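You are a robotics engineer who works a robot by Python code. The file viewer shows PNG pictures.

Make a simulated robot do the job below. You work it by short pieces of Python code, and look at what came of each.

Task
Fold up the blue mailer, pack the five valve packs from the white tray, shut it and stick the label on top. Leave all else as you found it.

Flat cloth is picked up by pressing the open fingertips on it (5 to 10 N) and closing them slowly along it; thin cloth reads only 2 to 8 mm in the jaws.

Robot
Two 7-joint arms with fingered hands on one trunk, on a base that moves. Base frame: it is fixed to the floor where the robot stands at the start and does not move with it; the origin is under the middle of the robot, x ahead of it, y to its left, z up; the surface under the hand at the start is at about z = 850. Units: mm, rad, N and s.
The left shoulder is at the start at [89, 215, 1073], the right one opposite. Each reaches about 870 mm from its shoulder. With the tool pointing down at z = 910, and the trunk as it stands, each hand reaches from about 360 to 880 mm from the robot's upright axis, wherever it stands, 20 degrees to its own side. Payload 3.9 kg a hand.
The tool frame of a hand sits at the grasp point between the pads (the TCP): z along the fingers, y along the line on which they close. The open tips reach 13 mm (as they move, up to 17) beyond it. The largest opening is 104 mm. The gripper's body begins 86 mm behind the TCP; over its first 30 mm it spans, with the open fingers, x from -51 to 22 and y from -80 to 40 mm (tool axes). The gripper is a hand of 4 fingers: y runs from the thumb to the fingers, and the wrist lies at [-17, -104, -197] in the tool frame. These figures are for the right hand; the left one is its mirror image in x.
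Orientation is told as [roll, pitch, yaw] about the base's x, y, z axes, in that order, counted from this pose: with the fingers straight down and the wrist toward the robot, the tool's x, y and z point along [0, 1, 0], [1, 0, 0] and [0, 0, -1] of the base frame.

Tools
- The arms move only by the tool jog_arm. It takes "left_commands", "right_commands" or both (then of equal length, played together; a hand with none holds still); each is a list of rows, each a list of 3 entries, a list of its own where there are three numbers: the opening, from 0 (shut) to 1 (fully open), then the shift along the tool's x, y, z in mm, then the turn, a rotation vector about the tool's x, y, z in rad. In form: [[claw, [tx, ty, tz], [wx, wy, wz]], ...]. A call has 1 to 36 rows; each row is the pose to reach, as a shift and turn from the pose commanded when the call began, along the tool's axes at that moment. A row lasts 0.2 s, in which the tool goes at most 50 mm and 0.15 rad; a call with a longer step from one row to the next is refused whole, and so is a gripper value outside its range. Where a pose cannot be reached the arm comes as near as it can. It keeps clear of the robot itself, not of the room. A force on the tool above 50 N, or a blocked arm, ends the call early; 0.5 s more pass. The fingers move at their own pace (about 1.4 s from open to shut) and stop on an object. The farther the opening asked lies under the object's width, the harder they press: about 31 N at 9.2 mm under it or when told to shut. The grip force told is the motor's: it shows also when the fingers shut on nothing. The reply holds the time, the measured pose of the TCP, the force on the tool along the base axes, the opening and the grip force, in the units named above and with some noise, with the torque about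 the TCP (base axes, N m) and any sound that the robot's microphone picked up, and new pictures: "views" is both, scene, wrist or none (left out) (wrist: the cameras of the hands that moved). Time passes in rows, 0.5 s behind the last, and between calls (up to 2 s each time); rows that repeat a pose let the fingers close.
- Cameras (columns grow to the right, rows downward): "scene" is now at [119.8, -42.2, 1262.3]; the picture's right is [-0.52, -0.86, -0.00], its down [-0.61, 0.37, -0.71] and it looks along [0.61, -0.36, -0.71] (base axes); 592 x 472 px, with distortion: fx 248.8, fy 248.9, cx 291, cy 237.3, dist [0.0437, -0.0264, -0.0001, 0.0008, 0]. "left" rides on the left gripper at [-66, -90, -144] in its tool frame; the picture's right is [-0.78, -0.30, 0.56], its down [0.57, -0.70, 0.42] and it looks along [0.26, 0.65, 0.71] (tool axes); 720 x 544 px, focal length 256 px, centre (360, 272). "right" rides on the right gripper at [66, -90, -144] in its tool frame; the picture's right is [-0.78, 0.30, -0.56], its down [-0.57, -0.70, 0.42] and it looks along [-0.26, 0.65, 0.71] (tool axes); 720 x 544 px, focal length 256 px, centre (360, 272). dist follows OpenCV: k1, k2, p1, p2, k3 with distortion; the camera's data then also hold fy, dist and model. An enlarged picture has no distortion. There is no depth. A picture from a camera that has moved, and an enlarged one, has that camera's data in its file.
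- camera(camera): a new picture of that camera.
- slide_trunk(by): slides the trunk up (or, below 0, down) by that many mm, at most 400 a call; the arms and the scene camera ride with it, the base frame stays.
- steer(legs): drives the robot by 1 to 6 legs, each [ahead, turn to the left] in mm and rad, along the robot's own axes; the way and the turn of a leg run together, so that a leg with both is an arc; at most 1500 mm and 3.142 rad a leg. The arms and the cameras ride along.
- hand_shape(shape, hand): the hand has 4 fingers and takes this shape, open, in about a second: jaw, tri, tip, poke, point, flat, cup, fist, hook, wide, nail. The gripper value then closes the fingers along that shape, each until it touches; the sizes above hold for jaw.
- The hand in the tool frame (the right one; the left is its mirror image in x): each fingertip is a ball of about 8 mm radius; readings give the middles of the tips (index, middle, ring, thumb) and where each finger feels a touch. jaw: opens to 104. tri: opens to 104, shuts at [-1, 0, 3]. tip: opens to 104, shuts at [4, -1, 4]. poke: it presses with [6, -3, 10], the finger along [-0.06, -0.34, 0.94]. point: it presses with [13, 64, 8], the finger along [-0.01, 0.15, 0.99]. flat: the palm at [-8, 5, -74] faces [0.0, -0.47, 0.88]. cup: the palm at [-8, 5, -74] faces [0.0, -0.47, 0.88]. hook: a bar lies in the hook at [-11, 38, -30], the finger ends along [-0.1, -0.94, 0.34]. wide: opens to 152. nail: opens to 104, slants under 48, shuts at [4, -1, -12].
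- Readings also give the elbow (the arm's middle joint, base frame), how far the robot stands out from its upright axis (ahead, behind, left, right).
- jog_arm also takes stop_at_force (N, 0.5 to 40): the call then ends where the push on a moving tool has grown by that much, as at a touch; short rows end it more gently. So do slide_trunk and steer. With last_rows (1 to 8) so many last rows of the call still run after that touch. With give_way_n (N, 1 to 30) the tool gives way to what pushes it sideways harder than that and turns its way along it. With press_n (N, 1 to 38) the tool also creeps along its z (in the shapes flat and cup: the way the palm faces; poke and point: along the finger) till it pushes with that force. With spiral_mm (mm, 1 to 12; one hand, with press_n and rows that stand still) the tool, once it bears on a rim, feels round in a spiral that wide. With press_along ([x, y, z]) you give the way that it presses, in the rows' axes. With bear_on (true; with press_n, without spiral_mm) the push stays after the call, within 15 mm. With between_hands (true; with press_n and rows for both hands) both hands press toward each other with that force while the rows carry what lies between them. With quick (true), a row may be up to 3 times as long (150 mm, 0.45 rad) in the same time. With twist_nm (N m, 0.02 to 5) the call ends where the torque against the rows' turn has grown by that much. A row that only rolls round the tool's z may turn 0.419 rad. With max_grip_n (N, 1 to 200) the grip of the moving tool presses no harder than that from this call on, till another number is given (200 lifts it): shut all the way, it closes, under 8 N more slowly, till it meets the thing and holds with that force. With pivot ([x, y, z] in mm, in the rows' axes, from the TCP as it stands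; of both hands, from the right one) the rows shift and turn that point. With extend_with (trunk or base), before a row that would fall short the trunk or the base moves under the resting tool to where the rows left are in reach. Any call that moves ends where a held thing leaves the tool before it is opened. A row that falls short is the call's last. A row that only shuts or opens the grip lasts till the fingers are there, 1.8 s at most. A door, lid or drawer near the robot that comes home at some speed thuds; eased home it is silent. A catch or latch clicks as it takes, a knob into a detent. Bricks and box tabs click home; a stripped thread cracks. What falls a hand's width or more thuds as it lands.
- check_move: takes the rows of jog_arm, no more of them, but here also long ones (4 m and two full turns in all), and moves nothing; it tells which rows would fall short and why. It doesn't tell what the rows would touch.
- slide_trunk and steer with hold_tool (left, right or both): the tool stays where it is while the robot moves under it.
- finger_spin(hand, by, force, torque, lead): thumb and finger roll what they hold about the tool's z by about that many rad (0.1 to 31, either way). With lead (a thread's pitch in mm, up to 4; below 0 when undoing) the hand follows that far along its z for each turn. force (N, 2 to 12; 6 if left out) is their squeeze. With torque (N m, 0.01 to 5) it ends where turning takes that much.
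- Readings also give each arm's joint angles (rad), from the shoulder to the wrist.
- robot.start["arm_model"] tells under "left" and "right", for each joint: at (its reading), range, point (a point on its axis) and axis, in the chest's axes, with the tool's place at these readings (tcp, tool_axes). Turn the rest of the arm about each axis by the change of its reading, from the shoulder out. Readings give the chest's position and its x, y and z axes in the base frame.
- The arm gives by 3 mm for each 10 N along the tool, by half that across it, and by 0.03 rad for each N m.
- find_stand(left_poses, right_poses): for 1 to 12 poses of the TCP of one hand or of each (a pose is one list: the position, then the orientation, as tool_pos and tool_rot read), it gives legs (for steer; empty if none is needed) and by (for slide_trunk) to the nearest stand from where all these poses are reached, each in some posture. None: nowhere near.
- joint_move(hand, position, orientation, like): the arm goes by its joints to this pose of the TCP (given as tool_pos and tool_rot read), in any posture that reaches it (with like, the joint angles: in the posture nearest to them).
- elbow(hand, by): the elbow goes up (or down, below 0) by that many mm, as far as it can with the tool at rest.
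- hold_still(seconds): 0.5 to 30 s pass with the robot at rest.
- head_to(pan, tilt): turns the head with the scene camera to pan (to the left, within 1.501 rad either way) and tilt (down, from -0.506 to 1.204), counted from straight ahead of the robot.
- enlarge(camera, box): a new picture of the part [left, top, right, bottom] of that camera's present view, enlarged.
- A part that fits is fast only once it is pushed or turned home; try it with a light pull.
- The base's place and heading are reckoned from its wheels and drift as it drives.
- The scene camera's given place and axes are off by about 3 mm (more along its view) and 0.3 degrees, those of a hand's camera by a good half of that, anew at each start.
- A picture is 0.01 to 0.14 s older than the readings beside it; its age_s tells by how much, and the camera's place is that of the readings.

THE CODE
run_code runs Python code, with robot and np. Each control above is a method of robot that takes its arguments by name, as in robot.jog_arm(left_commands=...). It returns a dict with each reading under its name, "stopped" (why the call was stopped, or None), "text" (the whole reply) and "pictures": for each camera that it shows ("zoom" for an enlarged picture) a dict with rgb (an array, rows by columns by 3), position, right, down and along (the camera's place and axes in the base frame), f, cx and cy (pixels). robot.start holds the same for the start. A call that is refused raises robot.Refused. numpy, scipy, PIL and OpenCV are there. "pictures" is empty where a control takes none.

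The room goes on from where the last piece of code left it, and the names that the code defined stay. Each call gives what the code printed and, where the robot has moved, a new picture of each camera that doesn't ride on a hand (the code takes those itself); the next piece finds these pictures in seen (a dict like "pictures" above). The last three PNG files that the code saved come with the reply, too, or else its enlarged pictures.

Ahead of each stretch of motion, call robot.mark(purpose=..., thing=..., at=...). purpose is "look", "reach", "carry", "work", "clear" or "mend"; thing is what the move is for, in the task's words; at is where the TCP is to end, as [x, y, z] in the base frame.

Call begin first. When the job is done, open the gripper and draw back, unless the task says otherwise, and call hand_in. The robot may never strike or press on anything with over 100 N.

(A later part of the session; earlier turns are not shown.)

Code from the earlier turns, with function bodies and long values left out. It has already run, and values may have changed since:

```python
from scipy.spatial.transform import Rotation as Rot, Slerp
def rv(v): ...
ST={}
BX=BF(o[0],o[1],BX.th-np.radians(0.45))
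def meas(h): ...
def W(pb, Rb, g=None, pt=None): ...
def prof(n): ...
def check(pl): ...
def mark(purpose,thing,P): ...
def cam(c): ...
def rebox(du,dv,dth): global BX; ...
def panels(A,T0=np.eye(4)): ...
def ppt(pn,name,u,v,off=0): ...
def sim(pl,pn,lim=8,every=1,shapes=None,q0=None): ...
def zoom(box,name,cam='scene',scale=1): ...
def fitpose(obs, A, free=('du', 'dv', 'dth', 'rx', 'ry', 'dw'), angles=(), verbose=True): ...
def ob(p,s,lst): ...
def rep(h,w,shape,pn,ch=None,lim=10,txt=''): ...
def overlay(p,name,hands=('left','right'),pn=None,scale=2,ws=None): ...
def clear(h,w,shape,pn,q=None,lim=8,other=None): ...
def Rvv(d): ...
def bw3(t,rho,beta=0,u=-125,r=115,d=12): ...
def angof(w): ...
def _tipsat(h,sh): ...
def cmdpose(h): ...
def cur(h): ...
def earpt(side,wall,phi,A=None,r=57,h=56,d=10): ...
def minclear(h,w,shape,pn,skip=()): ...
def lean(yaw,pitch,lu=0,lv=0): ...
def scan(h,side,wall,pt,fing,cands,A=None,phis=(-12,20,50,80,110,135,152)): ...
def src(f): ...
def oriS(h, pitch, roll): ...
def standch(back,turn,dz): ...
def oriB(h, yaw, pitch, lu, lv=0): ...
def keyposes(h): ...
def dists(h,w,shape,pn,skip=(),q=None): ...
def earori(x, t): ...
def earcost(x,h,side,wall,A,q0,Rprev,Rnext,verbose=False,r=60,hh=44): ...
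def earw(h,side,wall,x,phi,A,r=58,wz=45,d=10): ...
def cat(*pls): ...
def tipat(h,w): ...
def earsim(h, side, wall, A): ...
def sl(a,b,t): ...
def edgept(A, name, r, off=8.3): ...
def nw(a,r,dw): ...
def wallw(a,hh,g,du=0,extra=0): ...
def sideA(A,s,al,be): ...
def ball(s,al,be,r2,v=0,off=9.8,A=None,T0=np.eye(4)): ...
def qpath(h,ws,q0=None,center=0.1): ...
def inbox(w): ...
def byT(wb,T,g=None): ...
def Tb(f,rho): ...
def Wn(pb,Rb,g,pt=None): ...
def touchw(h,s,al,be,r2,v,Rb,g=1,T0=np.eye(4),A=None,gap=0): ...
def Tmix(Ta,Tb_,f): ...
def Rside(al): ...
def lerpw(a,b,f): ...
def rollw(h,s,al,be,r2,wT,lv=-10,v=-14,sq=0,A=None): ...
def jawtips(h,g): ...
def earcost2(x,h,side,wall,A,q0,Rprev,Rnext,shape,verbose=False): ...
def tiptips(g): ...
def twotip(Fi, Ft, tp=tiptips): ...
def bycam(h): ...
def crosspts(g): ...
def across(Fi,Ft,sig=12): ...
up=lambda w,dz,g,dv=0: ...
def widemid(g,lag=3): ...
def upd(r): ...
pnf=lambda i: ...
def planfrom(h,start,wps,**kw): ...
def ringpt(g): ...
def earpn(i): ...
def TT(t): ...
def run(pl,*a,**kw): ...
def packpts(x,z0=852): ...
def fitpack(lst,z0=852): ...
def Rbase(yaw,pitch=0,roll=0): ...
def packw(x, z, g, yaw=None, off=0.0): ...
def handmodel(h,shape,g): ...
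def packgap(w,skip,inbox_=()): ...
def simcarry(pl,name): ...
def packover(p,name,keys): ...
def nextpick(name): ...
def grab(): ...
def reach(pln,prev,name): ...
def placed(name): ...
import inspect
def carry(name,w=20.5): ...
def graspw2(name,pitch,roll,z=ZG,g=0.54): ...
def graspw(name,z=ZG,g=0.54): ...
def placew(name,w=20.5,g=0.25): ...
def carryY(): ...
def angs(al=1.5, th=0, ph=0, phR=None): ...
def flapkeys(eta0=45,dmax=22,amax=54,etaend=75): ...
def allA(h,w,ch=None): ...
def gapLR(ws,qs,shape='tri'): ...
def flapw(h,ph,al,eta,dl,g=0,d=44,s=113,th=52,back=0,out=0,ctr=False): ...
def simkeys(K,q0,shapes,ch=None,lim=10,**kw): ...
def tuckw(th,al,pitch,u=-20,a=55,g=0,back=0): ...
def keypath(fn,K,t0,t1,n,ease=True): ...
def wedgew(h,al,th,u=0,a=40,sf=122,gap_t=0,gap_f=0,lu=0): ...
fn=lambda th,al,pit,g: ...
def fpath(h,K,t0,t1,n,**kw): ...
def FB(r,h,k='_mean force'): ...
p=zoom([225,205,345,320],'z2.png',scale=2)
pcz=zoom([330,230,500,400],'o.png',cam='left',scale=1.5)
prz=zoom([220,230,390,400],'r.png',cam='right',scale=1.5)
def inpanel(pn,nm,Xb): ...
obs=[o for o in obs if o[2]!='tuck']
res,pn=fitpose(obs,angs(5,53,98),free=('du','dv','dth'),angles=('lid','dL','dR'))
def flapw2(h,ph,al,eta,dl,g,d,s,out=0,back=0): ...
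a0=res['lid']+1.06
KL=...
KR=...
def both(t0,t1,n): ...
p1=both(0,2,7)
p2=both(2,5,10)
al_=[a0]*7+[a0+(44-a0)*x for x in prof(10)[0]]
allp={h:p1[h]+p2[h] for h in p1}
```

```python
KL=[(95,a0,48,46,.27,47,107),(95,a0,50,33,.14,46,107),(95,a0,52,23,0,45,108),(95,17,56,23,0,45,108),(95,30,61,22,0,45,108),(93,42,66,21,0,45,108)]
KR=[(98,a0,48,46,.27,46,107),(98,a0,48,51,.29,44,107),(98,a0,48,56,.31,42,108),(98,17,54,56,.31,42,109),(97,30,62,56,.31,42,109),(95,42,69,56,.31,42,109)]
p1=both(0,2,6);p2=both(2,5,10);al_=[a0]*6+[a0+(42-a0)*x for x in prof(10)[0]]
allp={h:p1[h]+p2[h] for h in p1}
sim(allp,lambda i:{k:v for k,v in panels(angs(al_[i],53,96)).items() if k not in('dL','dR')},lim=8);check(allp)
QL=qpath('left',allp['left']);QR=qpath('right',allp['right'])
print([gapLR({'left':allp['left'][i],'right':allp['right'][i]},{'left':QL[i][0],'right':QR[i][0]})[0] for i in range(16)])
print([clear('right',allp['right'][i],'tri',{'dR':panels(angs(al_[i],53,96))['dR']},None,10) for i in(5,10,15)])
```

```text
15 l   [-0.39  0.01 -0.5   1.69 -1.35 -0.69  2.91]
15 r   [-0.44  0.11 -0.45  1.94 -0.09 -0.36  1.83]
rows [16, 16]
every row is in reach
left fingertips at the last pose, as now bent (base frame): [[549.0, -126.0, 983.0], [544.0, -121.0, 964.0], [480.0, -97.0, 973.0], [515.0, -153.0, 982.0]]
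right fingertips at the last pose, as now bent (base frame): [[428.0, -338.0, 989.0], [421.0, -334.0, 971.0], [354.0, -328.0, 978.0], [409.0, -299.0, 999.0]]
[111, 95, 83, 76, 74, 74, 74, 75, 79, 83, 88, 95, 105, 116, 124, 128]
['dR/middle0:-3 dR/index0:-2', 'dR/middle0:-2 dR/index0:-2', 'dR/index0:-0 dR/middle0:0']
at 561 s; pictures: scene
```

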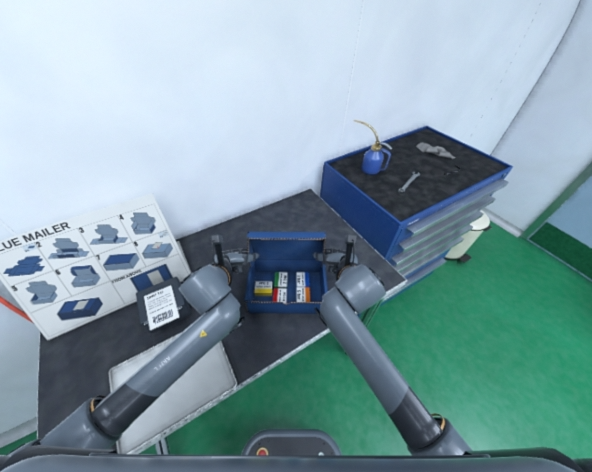

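```python
KL=[(95,a0,48,46,.27,47,107),(95,a0,51,35,.14,47,108),(95,a0,54,28,0,47,108),(95,17,57,28,0,47,108),(95,30,61,27,0,47,108),(94,42,66,26,0,47,108)]
KR=[(97,a0,48,46,.27,46,107)]+[(k[0]+1,)+k[1:] for k in KL[1:]]
p1=both(0,2,6);p2=both(2,5,10)
allp={h:p1[h]+p2[h] for h in p1}
sim(allp,lambda i:{k:v for k,v in panels(angs(al_[i],53,96)).items() if k not in('dL','dR')},lim=8);check(allp)
QL=qpath('left',allp['left']);QR=qpath('right',allp['right'])
print([gapLR({'left':allp['left'][i],'right':allp['right'][i]},{'left':QL[i][0],'right':QR[i][0]})[0] for i in range(16)])
```

```text
4 l hand/fore:2  
4 r hand/fore:2  
5 l hand/fore:0  
5 r hand/fore:0  
6 l hand/fore:1  
6 r hand/fore:1  
7 l hand/fore:2  
7 r hand/fore:2  
8 l hand/fore:7  
8 r hand/fore:7  
15 l   [-0.44 -0.05 -0.43  1.71 -1.33 -0.53  2.85]
15 r   [-0.4  -0.03 -0.53  1.67 -1.37 -0.67  2.95]
rows [16, 16]
every row is in reach
left fingertips at the last pose, as now bent (base frame): [[548.0, -127.0, 981.0], [543.0, -122.0, 962.0], [481.0, -94.0, 971.0], [512.0, -151.0, 982.0]]
right fingertips at the last pose, as now bent (base frame): [[424.0, -351.0, 981.0], [417.0, -348.0, 963.0], [361.0, -310.0, 972.0], [426.0, -307.0, 983.0]]
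[106, 74, 40, 17, 7, 5, 6, 7, 12, 17, 22, 28, 38, 51, 61, 67]
at 561 s; pictures: scene
```

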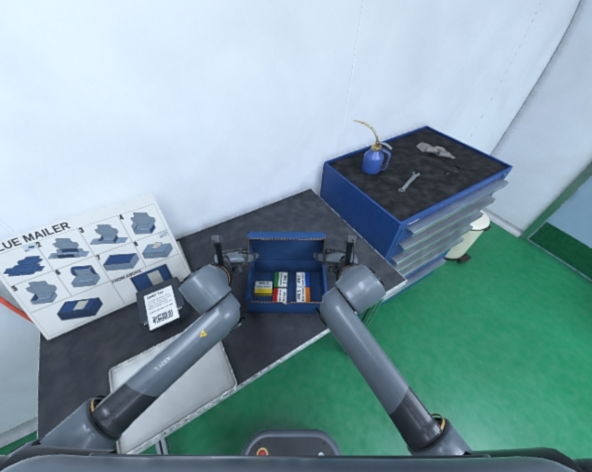

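```python
KL=[(95,a0,48,46,.27,47,107),(95,a0,51,30,.13,47,107),(94,a0,53,17,0,47,107),(94,17,57,17,0,47,107),(94,30,61,18,0,47,107),(93,41,65,20,0,47,107)]
KR=[(98,a0,48,46,.27,46,107),(98,a0,48,54,.29,43,108),(99,a0,48,61,.32,39,109),(99,17,54,61,.32,39,109),(98,30,62,60,.32,39,109),(96,41,68,58,.32,39,109)]
p1=both(0,2,7);p2=both(2,5,10);al_=[a0]*7+[a0+(41-a0)*x for x in prof(10)[0]]
allp={h:p1[h]+p2[h] for h in p1}
sim(allp,lambda i:{k:v for k,v in panels(angs(al_[i],53,96)).items() if k not in('dL','dR')},lim=7);check(allp)
QL=qpath('left',allp['left']);QR=qpath('right',allp['right'])
gp=[gapLR({'left':allp['left'][i],'right':allp['right'][i]},{'left':QL[i][0],'right':QR[i][0]})[0] for i in range(17)];print(gp)
print([clear('right',allp['right'][i],'tri',{'dR':panels(angs(al_[i],53,97))['dR']},None,10) for i in(6,11,16)])
assert min(gp)>45
mark('work','dust flaps of the mailer',p1['left'][-1][0])
r=run(p1,hold=2,max_grip_n=9)
for h in p1: print(h,'F',FB(r,h),np.round(BX.inv(meas(h)[0])-BX.inv(p1[h][-1][0]),1))
pn=panels(angs(a0,53,94,97))
p=zoom([205,175,385,325],'z2.png',scale=2);overlay(p,'z2.png',hands=(),pn=pn,scale=2)
pc=cam('left');overlay(pc,'o.png',hands=(),pn=pn,scale=1.6)
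pr=cam('right');overlay(pr,'r.png',hands=(),pn=pn,scale=1.6)
```

```text
16 l   [-0.38  0.02 -0.51  1.68 -1.35 -0.73  2.92]
16 r   [-0.43  0.12 -0.44  1.95 -0.   -0.36  1.78]
rows [17, 17]
every row is in reach
left fingertips at the last pose, as now bent (base frame): [[549.0, -126.0, 982.0], [544.0, -121.0, 964.0], [480.0, -98.0, 973.0], [515.0, -154.0, 982.0]]
right fingertips at the last pose, as now bent (base frame): [[430.0, -339.0, 993.0], [424.0, -335.0, 975.0], [356.0, -330.0, 981.0], [411.0, -300.0, 1004.0]]
[112, 99, 88, 80, 75, 74, 73, 73, 75, 78, 83, 91, 100, 111, 121, 127, 130]
['dR/middle0:-2 dR/index0:-2', 'dR/middle0:-2 dR/index0:-2', 'dR/index0:-0 dR/middle0:0']
t 563.2 stopped: None
  > left joints allow a turn about the tool's z of: [4.363, -1.047]
  > right joints allow a turn about the tool's z of: [1.745, -6.283]
  left box [-108.4   13.1  185.3] F [-2.   0.3  0.6] open 12.0 grip 8.6 q [ 0.2   0.36 -0.79  1.87 -0.41 -1.58  2.6 ]
     left_mean force [1.34, 1.3, -0.15]
     left_touch [[-6.6, 3.5, 4.5], [12.6, 5.6, 4.5], None, [-1.1, 0.8, -0.9]]
  right box [103.3   8.9 198.6] F [ 2.1 -1.   1. ] open 33.2 grip 0.0 q [-0.1   0.35 -0.49  2.05  0.06 -0.88  2.18]
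     right_mean force [-1.14, -0.85, 0.44]
     right_touch [None, [-15.3, 24.0, 12.9], None, None]
left F [-1.8  0.5 -0.2] [ 0.8 -0.2  1.9]
right F [ 1.3 -0.6  0.4] [1.1 0.5 1.1]
at 563 s; pictures: scene, z2.png, o.png, r.png
```

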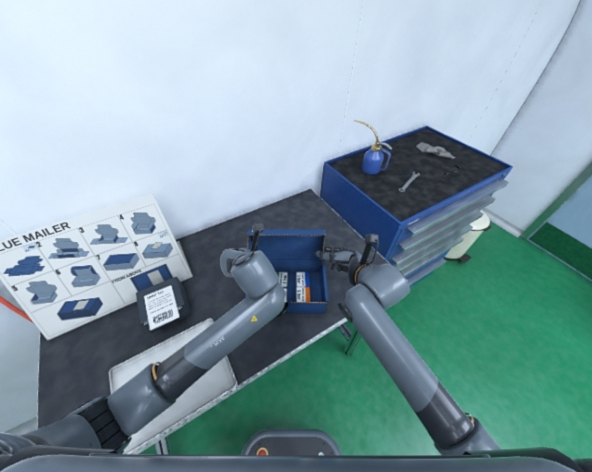

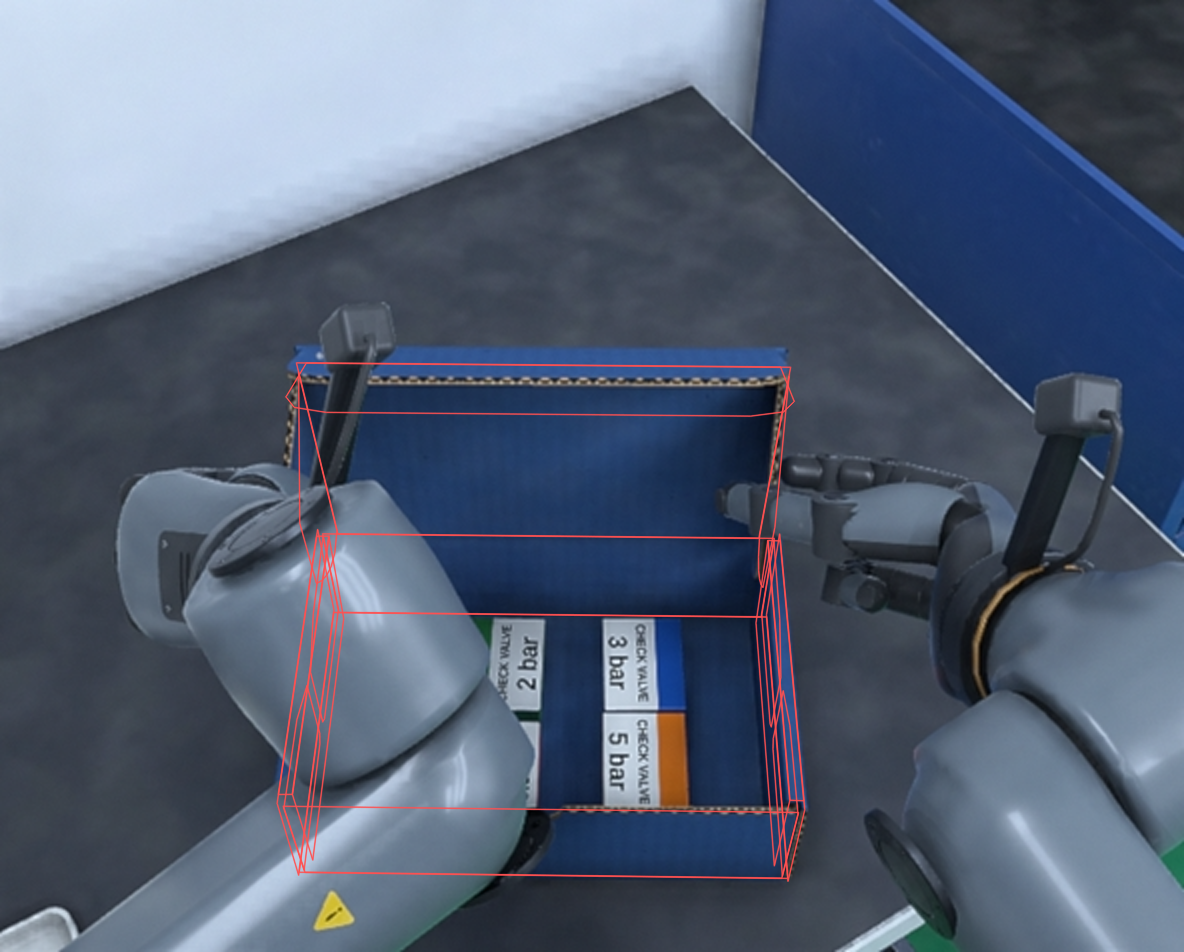

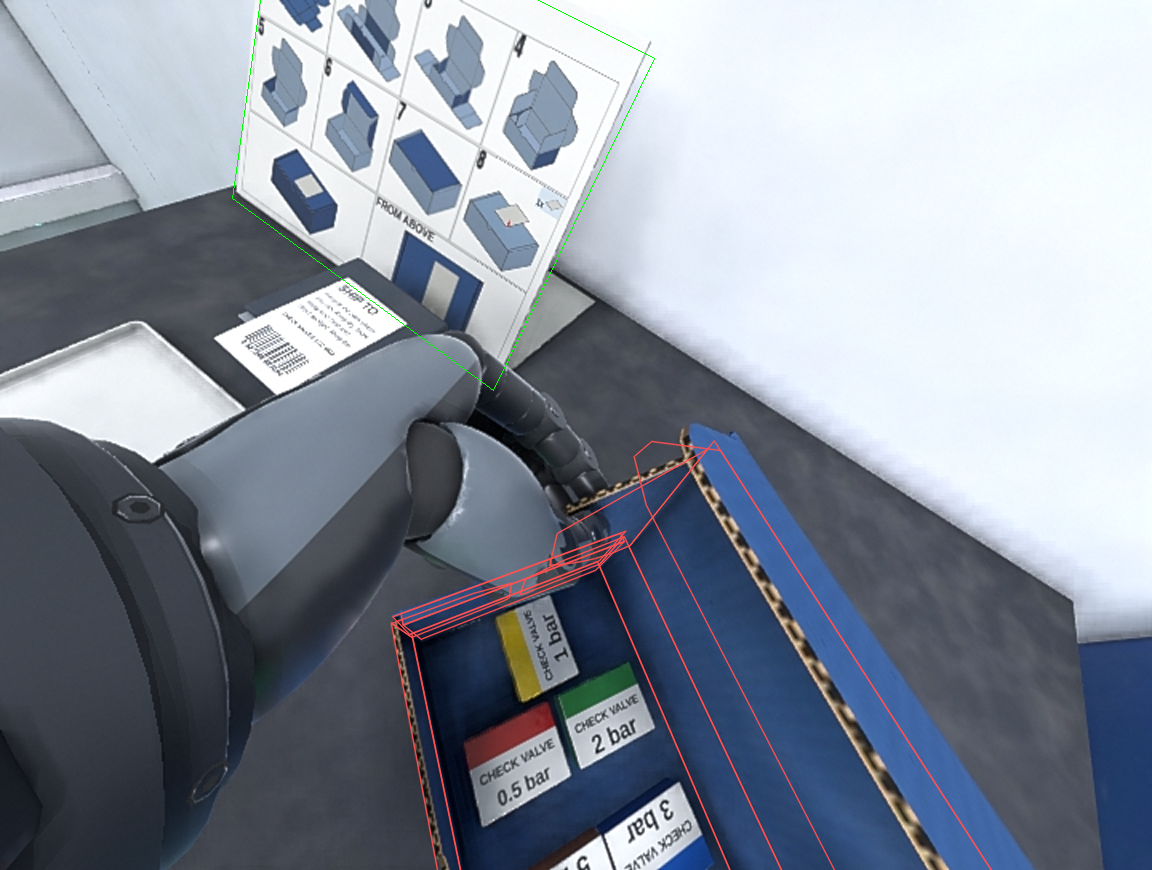

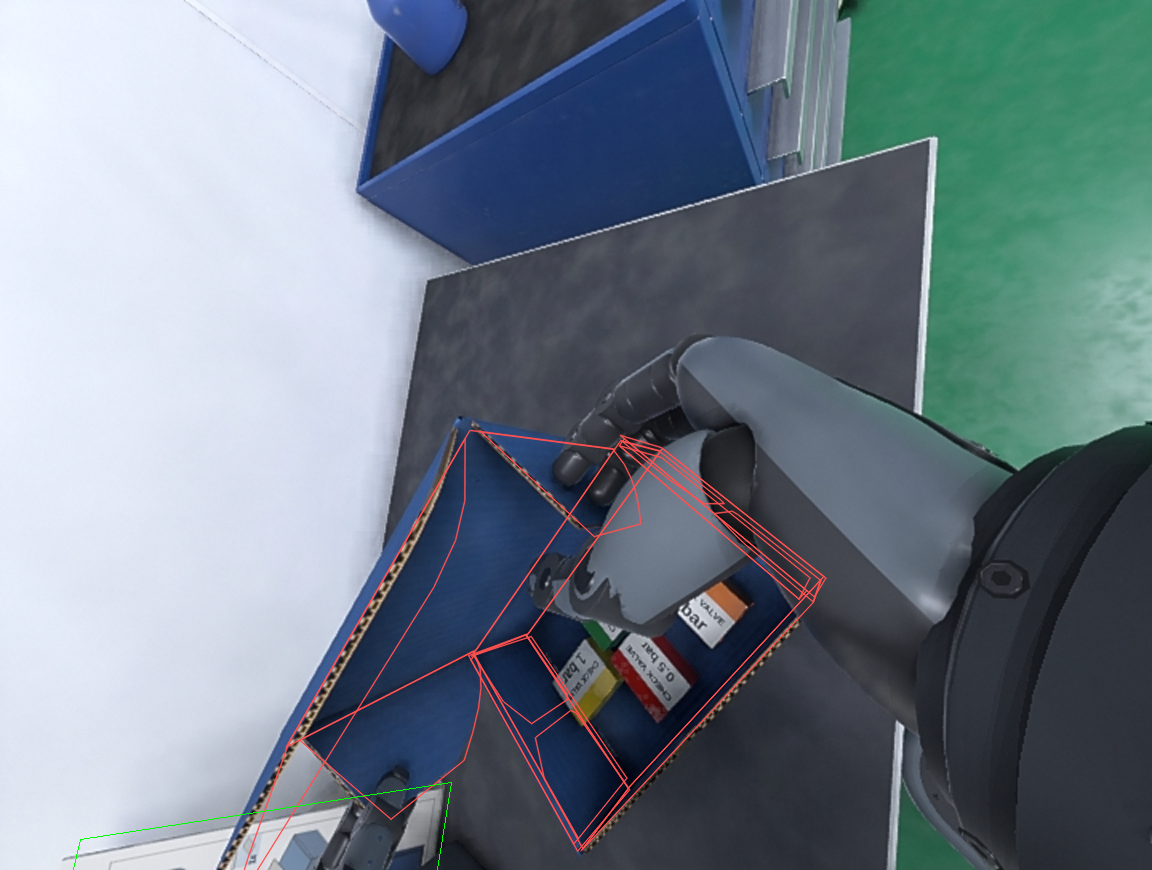

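```python
p=zoom([225,205,345,320],'z2.png',scale=2)
pcz=zoom([330,230,500,400],'o.png',cam='left',scale=1.5)
prz=zoom([170,230,390,520],'r.png',cam='right',scale=1.5)
print(ST['left_fingertips'],ST['left_opening'])
```

```text
[[-8.6, 10.4, 3.2], [11.1, 11.5, 2.4], [29.1, -3.3, -63.6], [-1.2, -7.0, 0.4]] 12.0
at 563 s; pictures: z2.png, o.png, r.png
```

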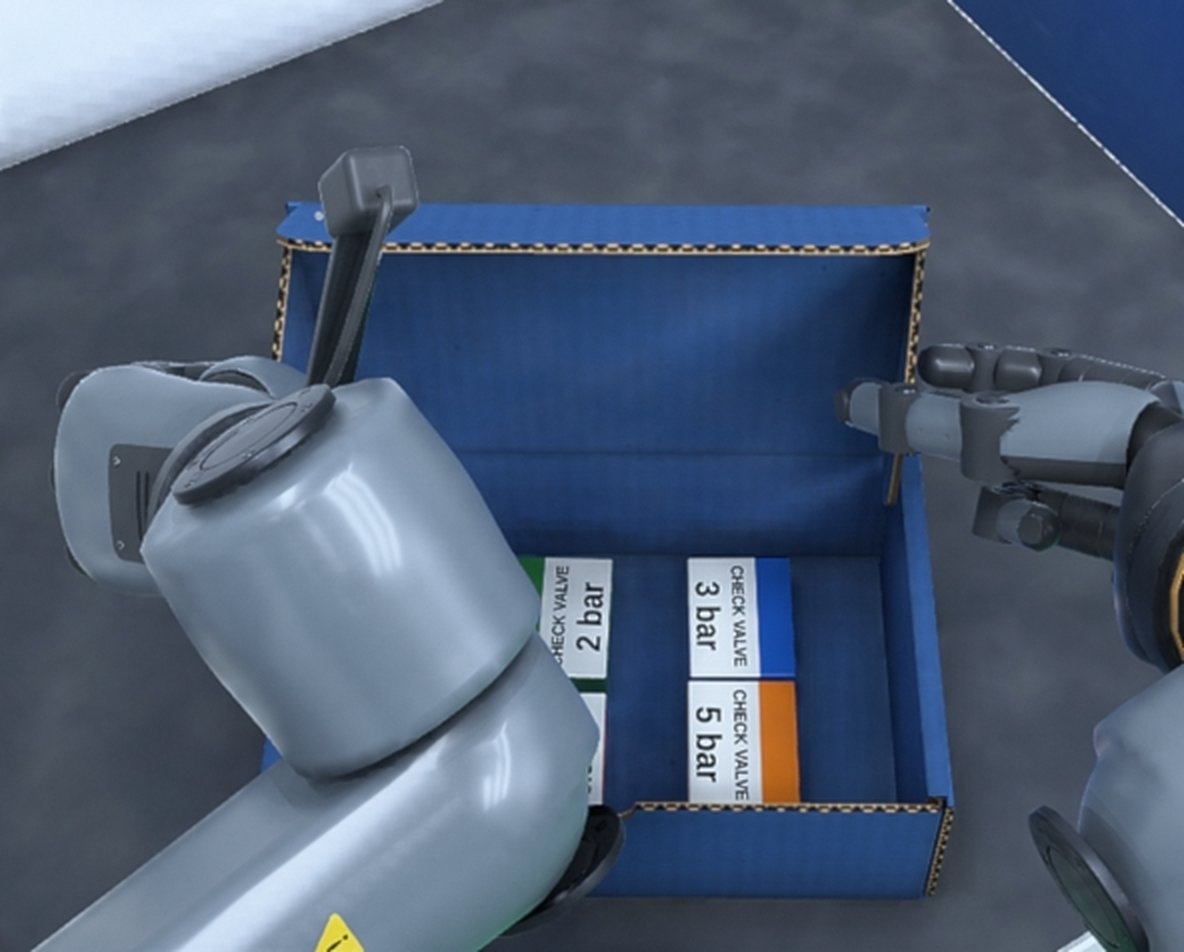

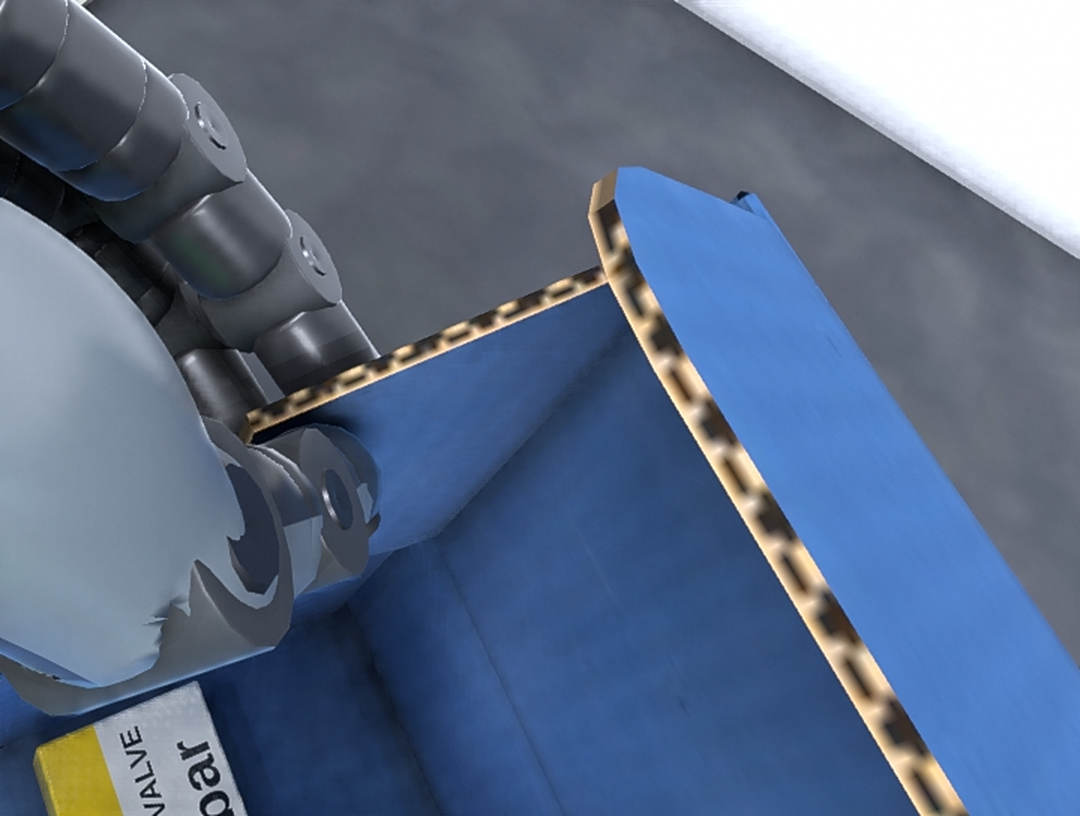

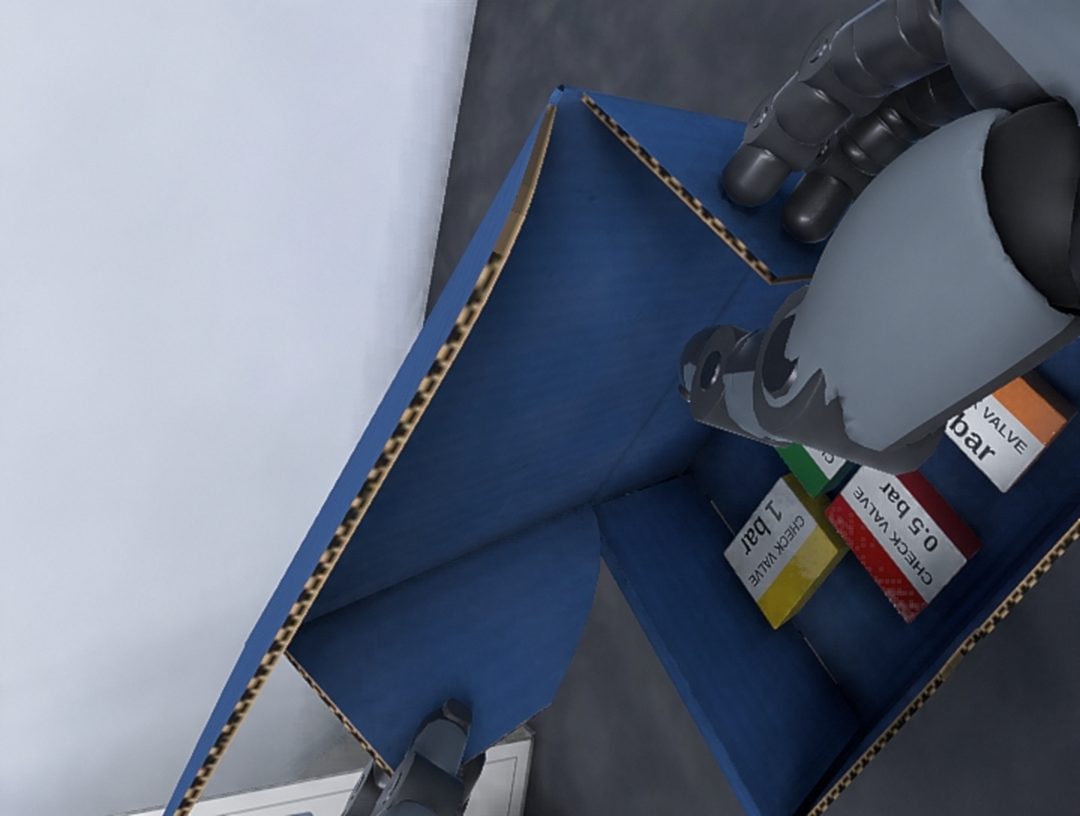

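```python
obs=ob(p,2,[((289,202),'lid',(-110.5,304),-1.2),((929,206),'lid',(110.5,304),-1.2),((636,806),'front',(10.5,-153),0),((941,807),'front',(118.5,-153),0),((931,896),'base',(121.5,-78),-1.5),((891,503),'dR',(176,219),0)])
obs+=ob(pcz,1.5,[((742,194),'lid',(-110.5,304),0),((250,421),'dL',(-176,274),0)])
obs+=ob(prz,1.5,[((561,88),'lid',(110.5,304),0),((773,279),'dR',(176,274),0),((550,705),'dL',(-176,219),0)])
res,pn=fitpose(obs,angs(2,53,90,98),free=('du','dv','dth'),angles=('lid','dL','dR'))
for h,nm in(('left','dL'),('right','dR')):
    m=meas(h);print(h,[inpanel(pn,nm,BX.inv(m[0]+m[1]@np.array(t))).tolist() for t in ST[h+'_touch'] if t],[inpanel(pn,nm,BX.inv(m[0]+m[1]@np.array(t))).tolist() for t in ST[h+'_fingertips']])
```

```text
{'du': 0.14, 'dv': -0.22, 'dth': 0.31, 'lid': 1.87, 'dL': 87.32, 'dR': 97.73} res [ 0.2  0.5 -0.   0.2  0.2  0.1  0.8  0.5 -0.7  0.9  0.9 -0.7 -1.   0.7
 -1.4 -0.1 -0.7  0.5 -1.3  0.  -1.3 -2.1]
left [[47.7, 111.0, 1.7], [62.2, 98.1, 1.3], [55.6, 112.0, 3.6]] [[46.5, 111.6, -5.4], [61.9, 99.3, -5.0], [119.3, 139.3, -4.1], [55.4, 112.9, 11.4]]
right [[52.8, 94.3, -1.5]] [[39.0, 115.3, -10.0], [51.9, 99.4, -9.6], [106.1, 126.5, -43.0], [74.8, 138.3, 13.8]]
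at 563 s; pictures: none, as the robot has not moved
```

```python
rebox(res['du'],res['dv'],res['dth'])
HNG=np.array([0,75.6,77.5])
def swing(w,pt,dal,drot,du=0,g=None):
    # carry tool point pt round the lid's hinge by dal deg, turn the tool by drot deg about u
    Pb,Rb=inbox(w)[:2];X=Pb+Rb@np.array(pt,float)
    X2=HNG+rv([np.radians(dal),0,0])@(X-HNG)+np.array([du,0,0])
    return W(X2,rv([np.radians(drot),0,0])@Rb,w[2] if g is None else g,pt=pt)
L0=(*cur('left'),0);R0=(*cur('right'),0.32);al0=2.9
def drive(al):
    x=(al-al0)/(41-al0)
    return swing(L0,(0,0,3.5),al-al0,(al-al0)-15*x,du=3*min(1,x*3)),swing(R0,(0,24.6,4),al-al0,(al-al0)-23*x,du=0)
def drivepl(a,b,n):
    ws=[drive(a+(b-a)*x) for x in prof(n)[0]];return {'left':[w[0] for w in ws],'right':[w[1] for w in ws]}
allp=drivepl(al0,41,12);al_=[al0+(41-al0)*x for x in prof(12)[0]]
sim(allp,lambda i:{k:v for k,v in panels(angs(al_[i],53,96)).items() if k not in('dL','dR')},lim=7);check(allp)
pl=drivepl(al0,24,7)
mark('work','lid of the mailer',pl['left'][-1][0])
r=run(pl,hold=2,max_grip_n=15)
for h in pl: print(h,'F',FB(r,h),np.round(BX.inv(meas(h)[0])-BX.inv(pl[h][-1][0]),1))
pn=panels(angs(24,53,91,97))
p=zoom([205,175,385,325],'z2.png',scale=2);overlay(p,'z2.png',hands=(),pn=pn,scale=2)
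pc=cam('left');overlay(pc,'o.png',hands=(),pn=pn,scale=1.6)
pr=cam('right');overlay(pr,'r.png',hands=(),pn=pn,scale=1.6)
```

```text
BX [ 506.31404544 -250.69503844  850.        ] -28.839999999999993
11 l  SHORT 1 [-0.43 -0.15 -0.44  1.62 -1.54 -0.69  2.95]
11 r   [-0.45  0.09 -0.44  1.93 -0.04 -0.32  1.8 ]
rows [12, 12]
every row is in reach
left fingertips at the last pose, as now bent (base frame): [[535.0, -135.0, 978.0], [530.0, -130.0, 960.0], [468.0, -96.0, 970.0], [520.0, -144.0, 975.0]]
right fingertips at the last pose, as now bent (base frame): [[429.0, -338.0, 986.0], [423.0, -333.0, 968.0], [355.0, -325.0, 975.0], [409.0, -294.0, 999.0]]
t 565.9 stopped: None
  > left joints allow a turn about the tool's z of: [4.538, -1.047]
  > right joints allow a turn about the tool's z of: [1.92, -6.109]
  left box [-106.2  -20.   158.1] F [-1.9  0.8  4.3] open 7.4 grip 14.8 q [-0.02  0.35 -0.83  1.82 -0.78 -1.33  2.82]
     left_mean force [1.34, 1.36, 3.79]
     left_touch [[-6.7, 4.1, 4.3], [10.9, 5.3, 4.4], None, [-0.9, 0.0, -0.8]]
  right box [103.  -27.4 169.8] F [ 1.6 -0.2 -0.3] open 32.8 grip 0.1 q [-0.3   0.29 -0.51  2.01 -0.13 -0.57  2.16]
     right_mean force [-0.93, -0.91, -0.19]
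     right_touch [None, [-15.9, 22.4, 13.0], None, None]
Traceback (most recent call last):
  File "code300", line 19, in <module>
    for h in pl: print(h,'F',FB(r,h),np.round(BX.inv(meas(h)[0])-BX.inv(pl[h][-1][0]),1))
                                                     ~~~~^^^
  File "code14", line 4, in meas
    def meas(h): return np.array(ST[h+'_tool_pos'],float),rpy2R(ST[h+'_tool_rot'])
                                                          ~~~~~^^^^^^^^^^^^^^^^^^^
  File "code7", line 6, in rpy2R
    def rpy2R(rpy): return Rot.from_euler('xyz',rpy).as_matrix()@R0
                           ~~~~~~~~~~~~~~~~~~~~~~~~~~~~~~~~~~~~~^~~
ValueError: setting an array element with a sequence. The requested array has an inhomogeneous shape after 1 dimensions. The detected shape was (3,) + inhomogeneous part.
at 566 s; pictures: scene
```

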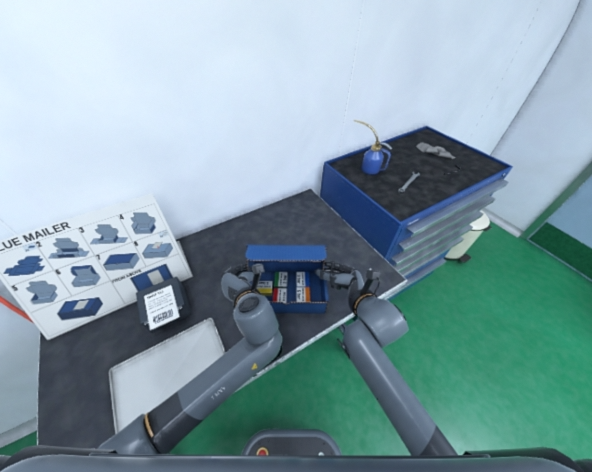

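```python
Rs0=R0;Ls0=L0
R0=np.array([[0,1,0],[1,0,0],[0,0,-1.]])
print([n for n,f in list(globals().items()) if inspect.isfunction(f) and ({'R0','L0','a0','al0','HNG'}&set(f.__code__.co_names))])
def drive(al):
    x=(al-al0)/(41-al0)
    return swing(Ls0,(0,0,3.5),al-al0,(al-al0)-15*x,du=3*min(1,x*3)),swing(Rs0,(0,24.6,4),al-al0,(al-al0)-23*x,du=0)
r=ST
for h in pl: print(h,'F',FB(r,h),np.round(BX.inv(meas(h)[0])-BX.inv(pl[h][-1][0]),1),Rot.from_matrix(cur(h)[1].T@meas(h)[1]).as_rotvec().round(3))
pn=panels(angs(24,53,91,97))
p=zoom([205,195,385,335],'z2.png',scale=2);overlay(p,'z2.png',hands=(),pn=pn,scale=2)
pc=cam('left');overlay(pc,'o.png',hands=(),pn=pn,scale=1.6)
pr=cam('right');overlay(pr,'r.png',hands=(),pn=pn,scale=1.6)
```

```text
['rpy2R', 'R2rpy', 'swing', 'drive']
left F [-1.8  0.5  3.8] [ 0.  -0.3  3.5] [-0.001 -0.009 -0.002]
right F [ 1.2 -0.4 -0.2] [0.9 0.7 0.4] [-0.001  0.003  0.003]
at 566 s; pictures: z2.png, o.png, r.png
```

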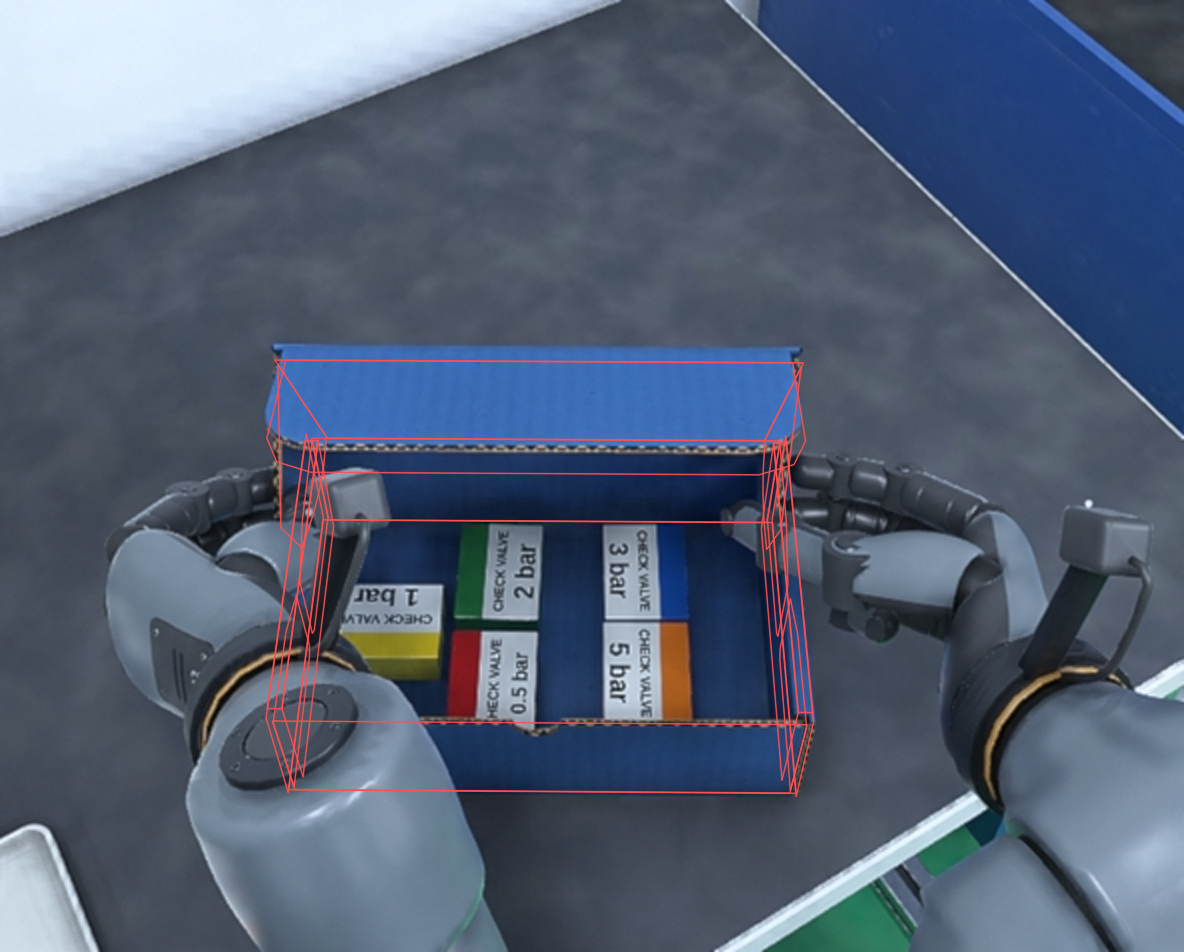

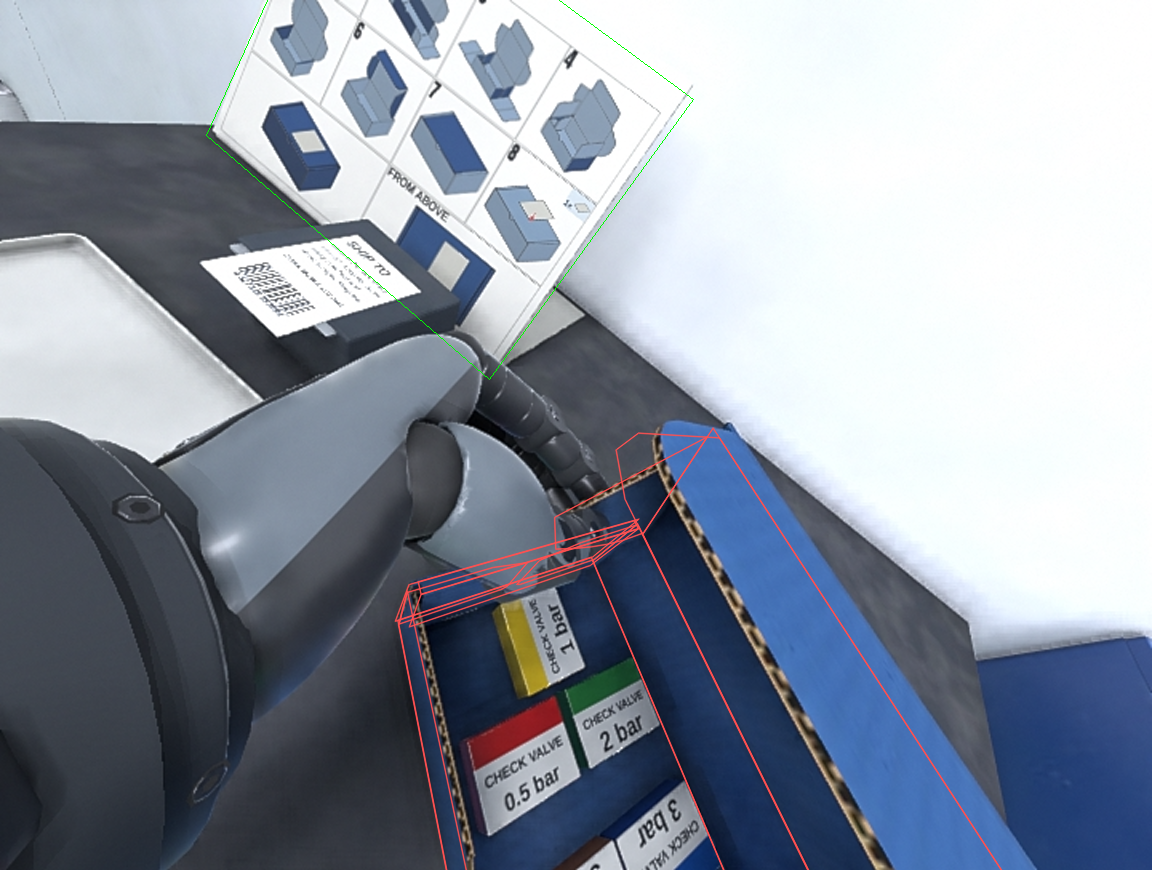

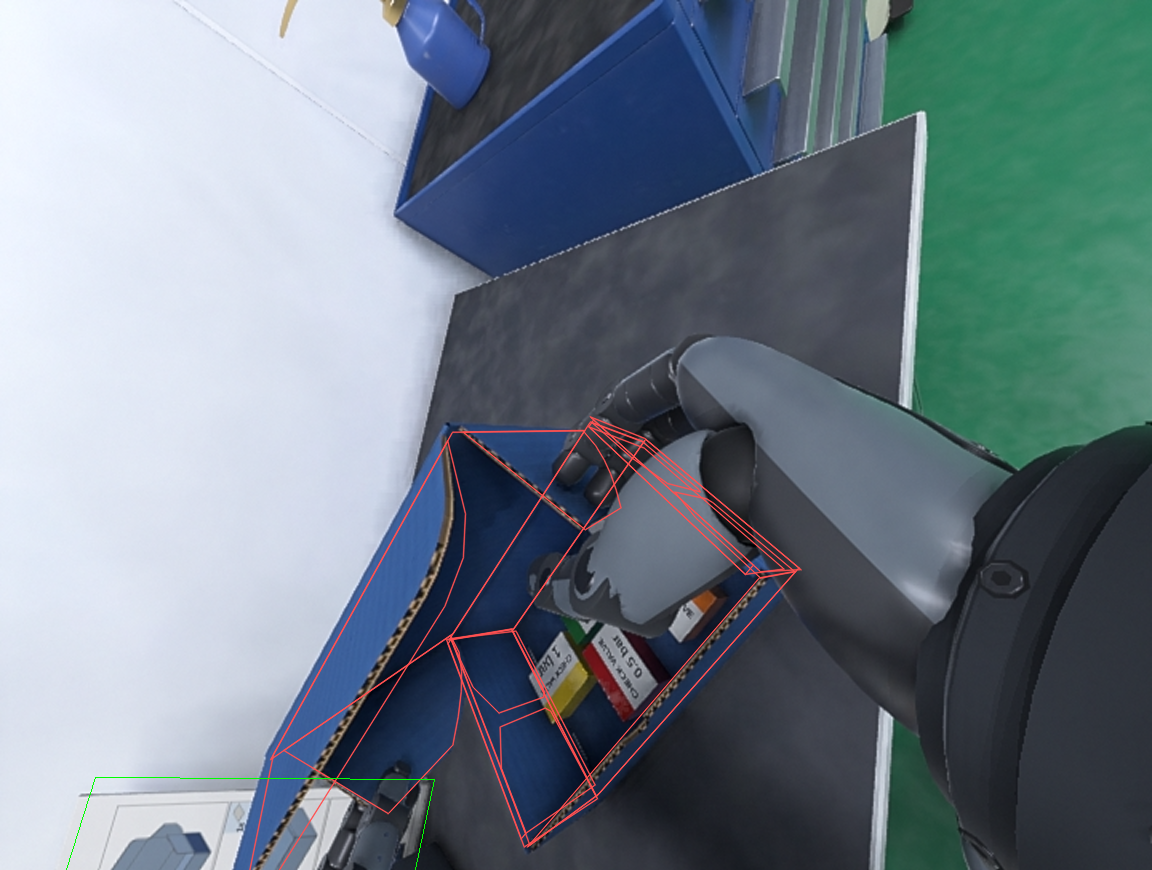

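```python
def drive(al,ae=45):
    x=(al-al0)/(41-al0);y=max(0,(al-24)/(ae-24))
    return swing(Ls0,(0,0,3.5),al-al0,(al-al0)-15*x-3*y,du=3*min(1,x*3)),swing(Rs0,(0,24.6,4),al-al0-4*y,(al-al0)-23*x-2*y,du=0)
pl=drivepl(24,45,7);al_=[21+(42-21)*x for x in prof(7)[0]]
sim(pl,lambda i:{k:v for k,v in panels(angs(al_[i],53,96)).items() if k not in('dL','dR')},lim=12);check(pl)
```

```text
6 l  SHORT 1 [-0.43 -0.16 -0.43  1.61 -1.54 -0.68  2.95]
6 r tuck/thumb1:11  [-0.44  0.1  -0.44  1.93 -0.05 -0.33  1.81]
rows [7, 7]
every row is in reach
left fingertips at the last pose, as now bent (base frame): [[532.0, -134.0, 970.0], [526.0, -130.0, 952.0], [466.0, -94.0, 963.0], [519.0, -143.0, 967.0]]
right fingertips at the last pose, as now bent (base frame): [[429.0, -338.0, 986.0], [423.0, -332.0, 968.0], [355.0, -325.0, 975.0], [409.0, -294.0, 999.0]]
at 566 s; pictures: scene
```

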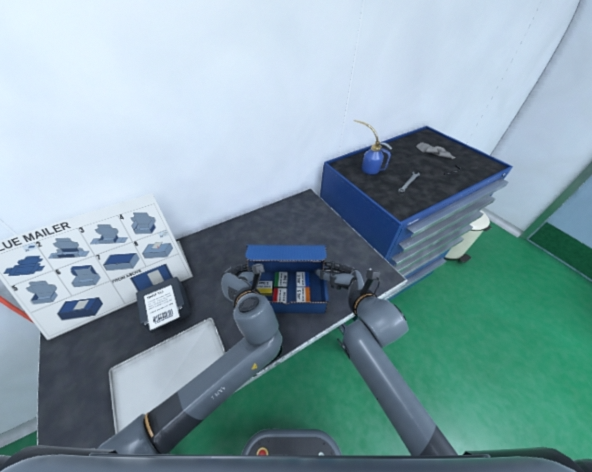

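```python
mark('work','lid of the mailer',pl['left'][-1][0])
r=run(pl,hold=2)
for h in pl: print(h,'F',FB(r,h),np.round(BX.inv(meas(h)[0])-BX.inv(pl[h][-1][0]),1),Rot.from_matrix(cur(h)[1].T@meas(h)[1]).as_rotvec().round(3))
pn=panels(angs(42,53,91,97))
p=zoom([205,205,385,345],'z2.png',scale=2);overlay(p,'z2.png',hands=(),pn={k:pn[k] for k in('lid','tuck','front')},scale=2)
pc=cam('left');overlay(pc,'o.png',hands=(),pn=None,scale=1.6)
pr=cam('right');overlay(pr,'r.png',hands=(),pn=None,scale=1.6)
```

```text
t 567.9 stopped: None
  > left joints allow a turn about the tool's z of: [0.0, -0.175]
  > right joints allow a turn about the tool's z of: [2.269, -6.283]
  left box [-108.1  -43.2  118.6] F [-1.5 -1.5  3.3] open 6.2 grip 15.4 q [-0.34  0.03 -0.57  1.62 -1.39 -0.86  3.02]
     left_mean force [-0.33, 2.03, 4.13]
     left_touch [[-6.9, 3.8, 4.2], [10.4, 4.8, 4.7], None, [-1.4, 0.0, 0.7]]
  right box [101.7 -50.4 139.5] F [ 1.1  0.4 -0.7] open 33.5 grip 0.0 q [-0.41  0.21 -0.49  1.9  -0.25 -0.29  2.12]
     right_mean force [-0.94, -0.86, -0.83]
     right_touch [None, [-6.3, 22.6, 12.0], None, None]
left F [-1.6 -1.3  4.1] [-1.8 -2.4  2.7] [-0.002 -0.006  0.001]
right F [ 1.2 -0.4 -0.8] [-0.4 -1.7  0.6] [0.001 0.002 0.004]
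at 568 s; pictures: scene, z2.png, o.png, r.png
```

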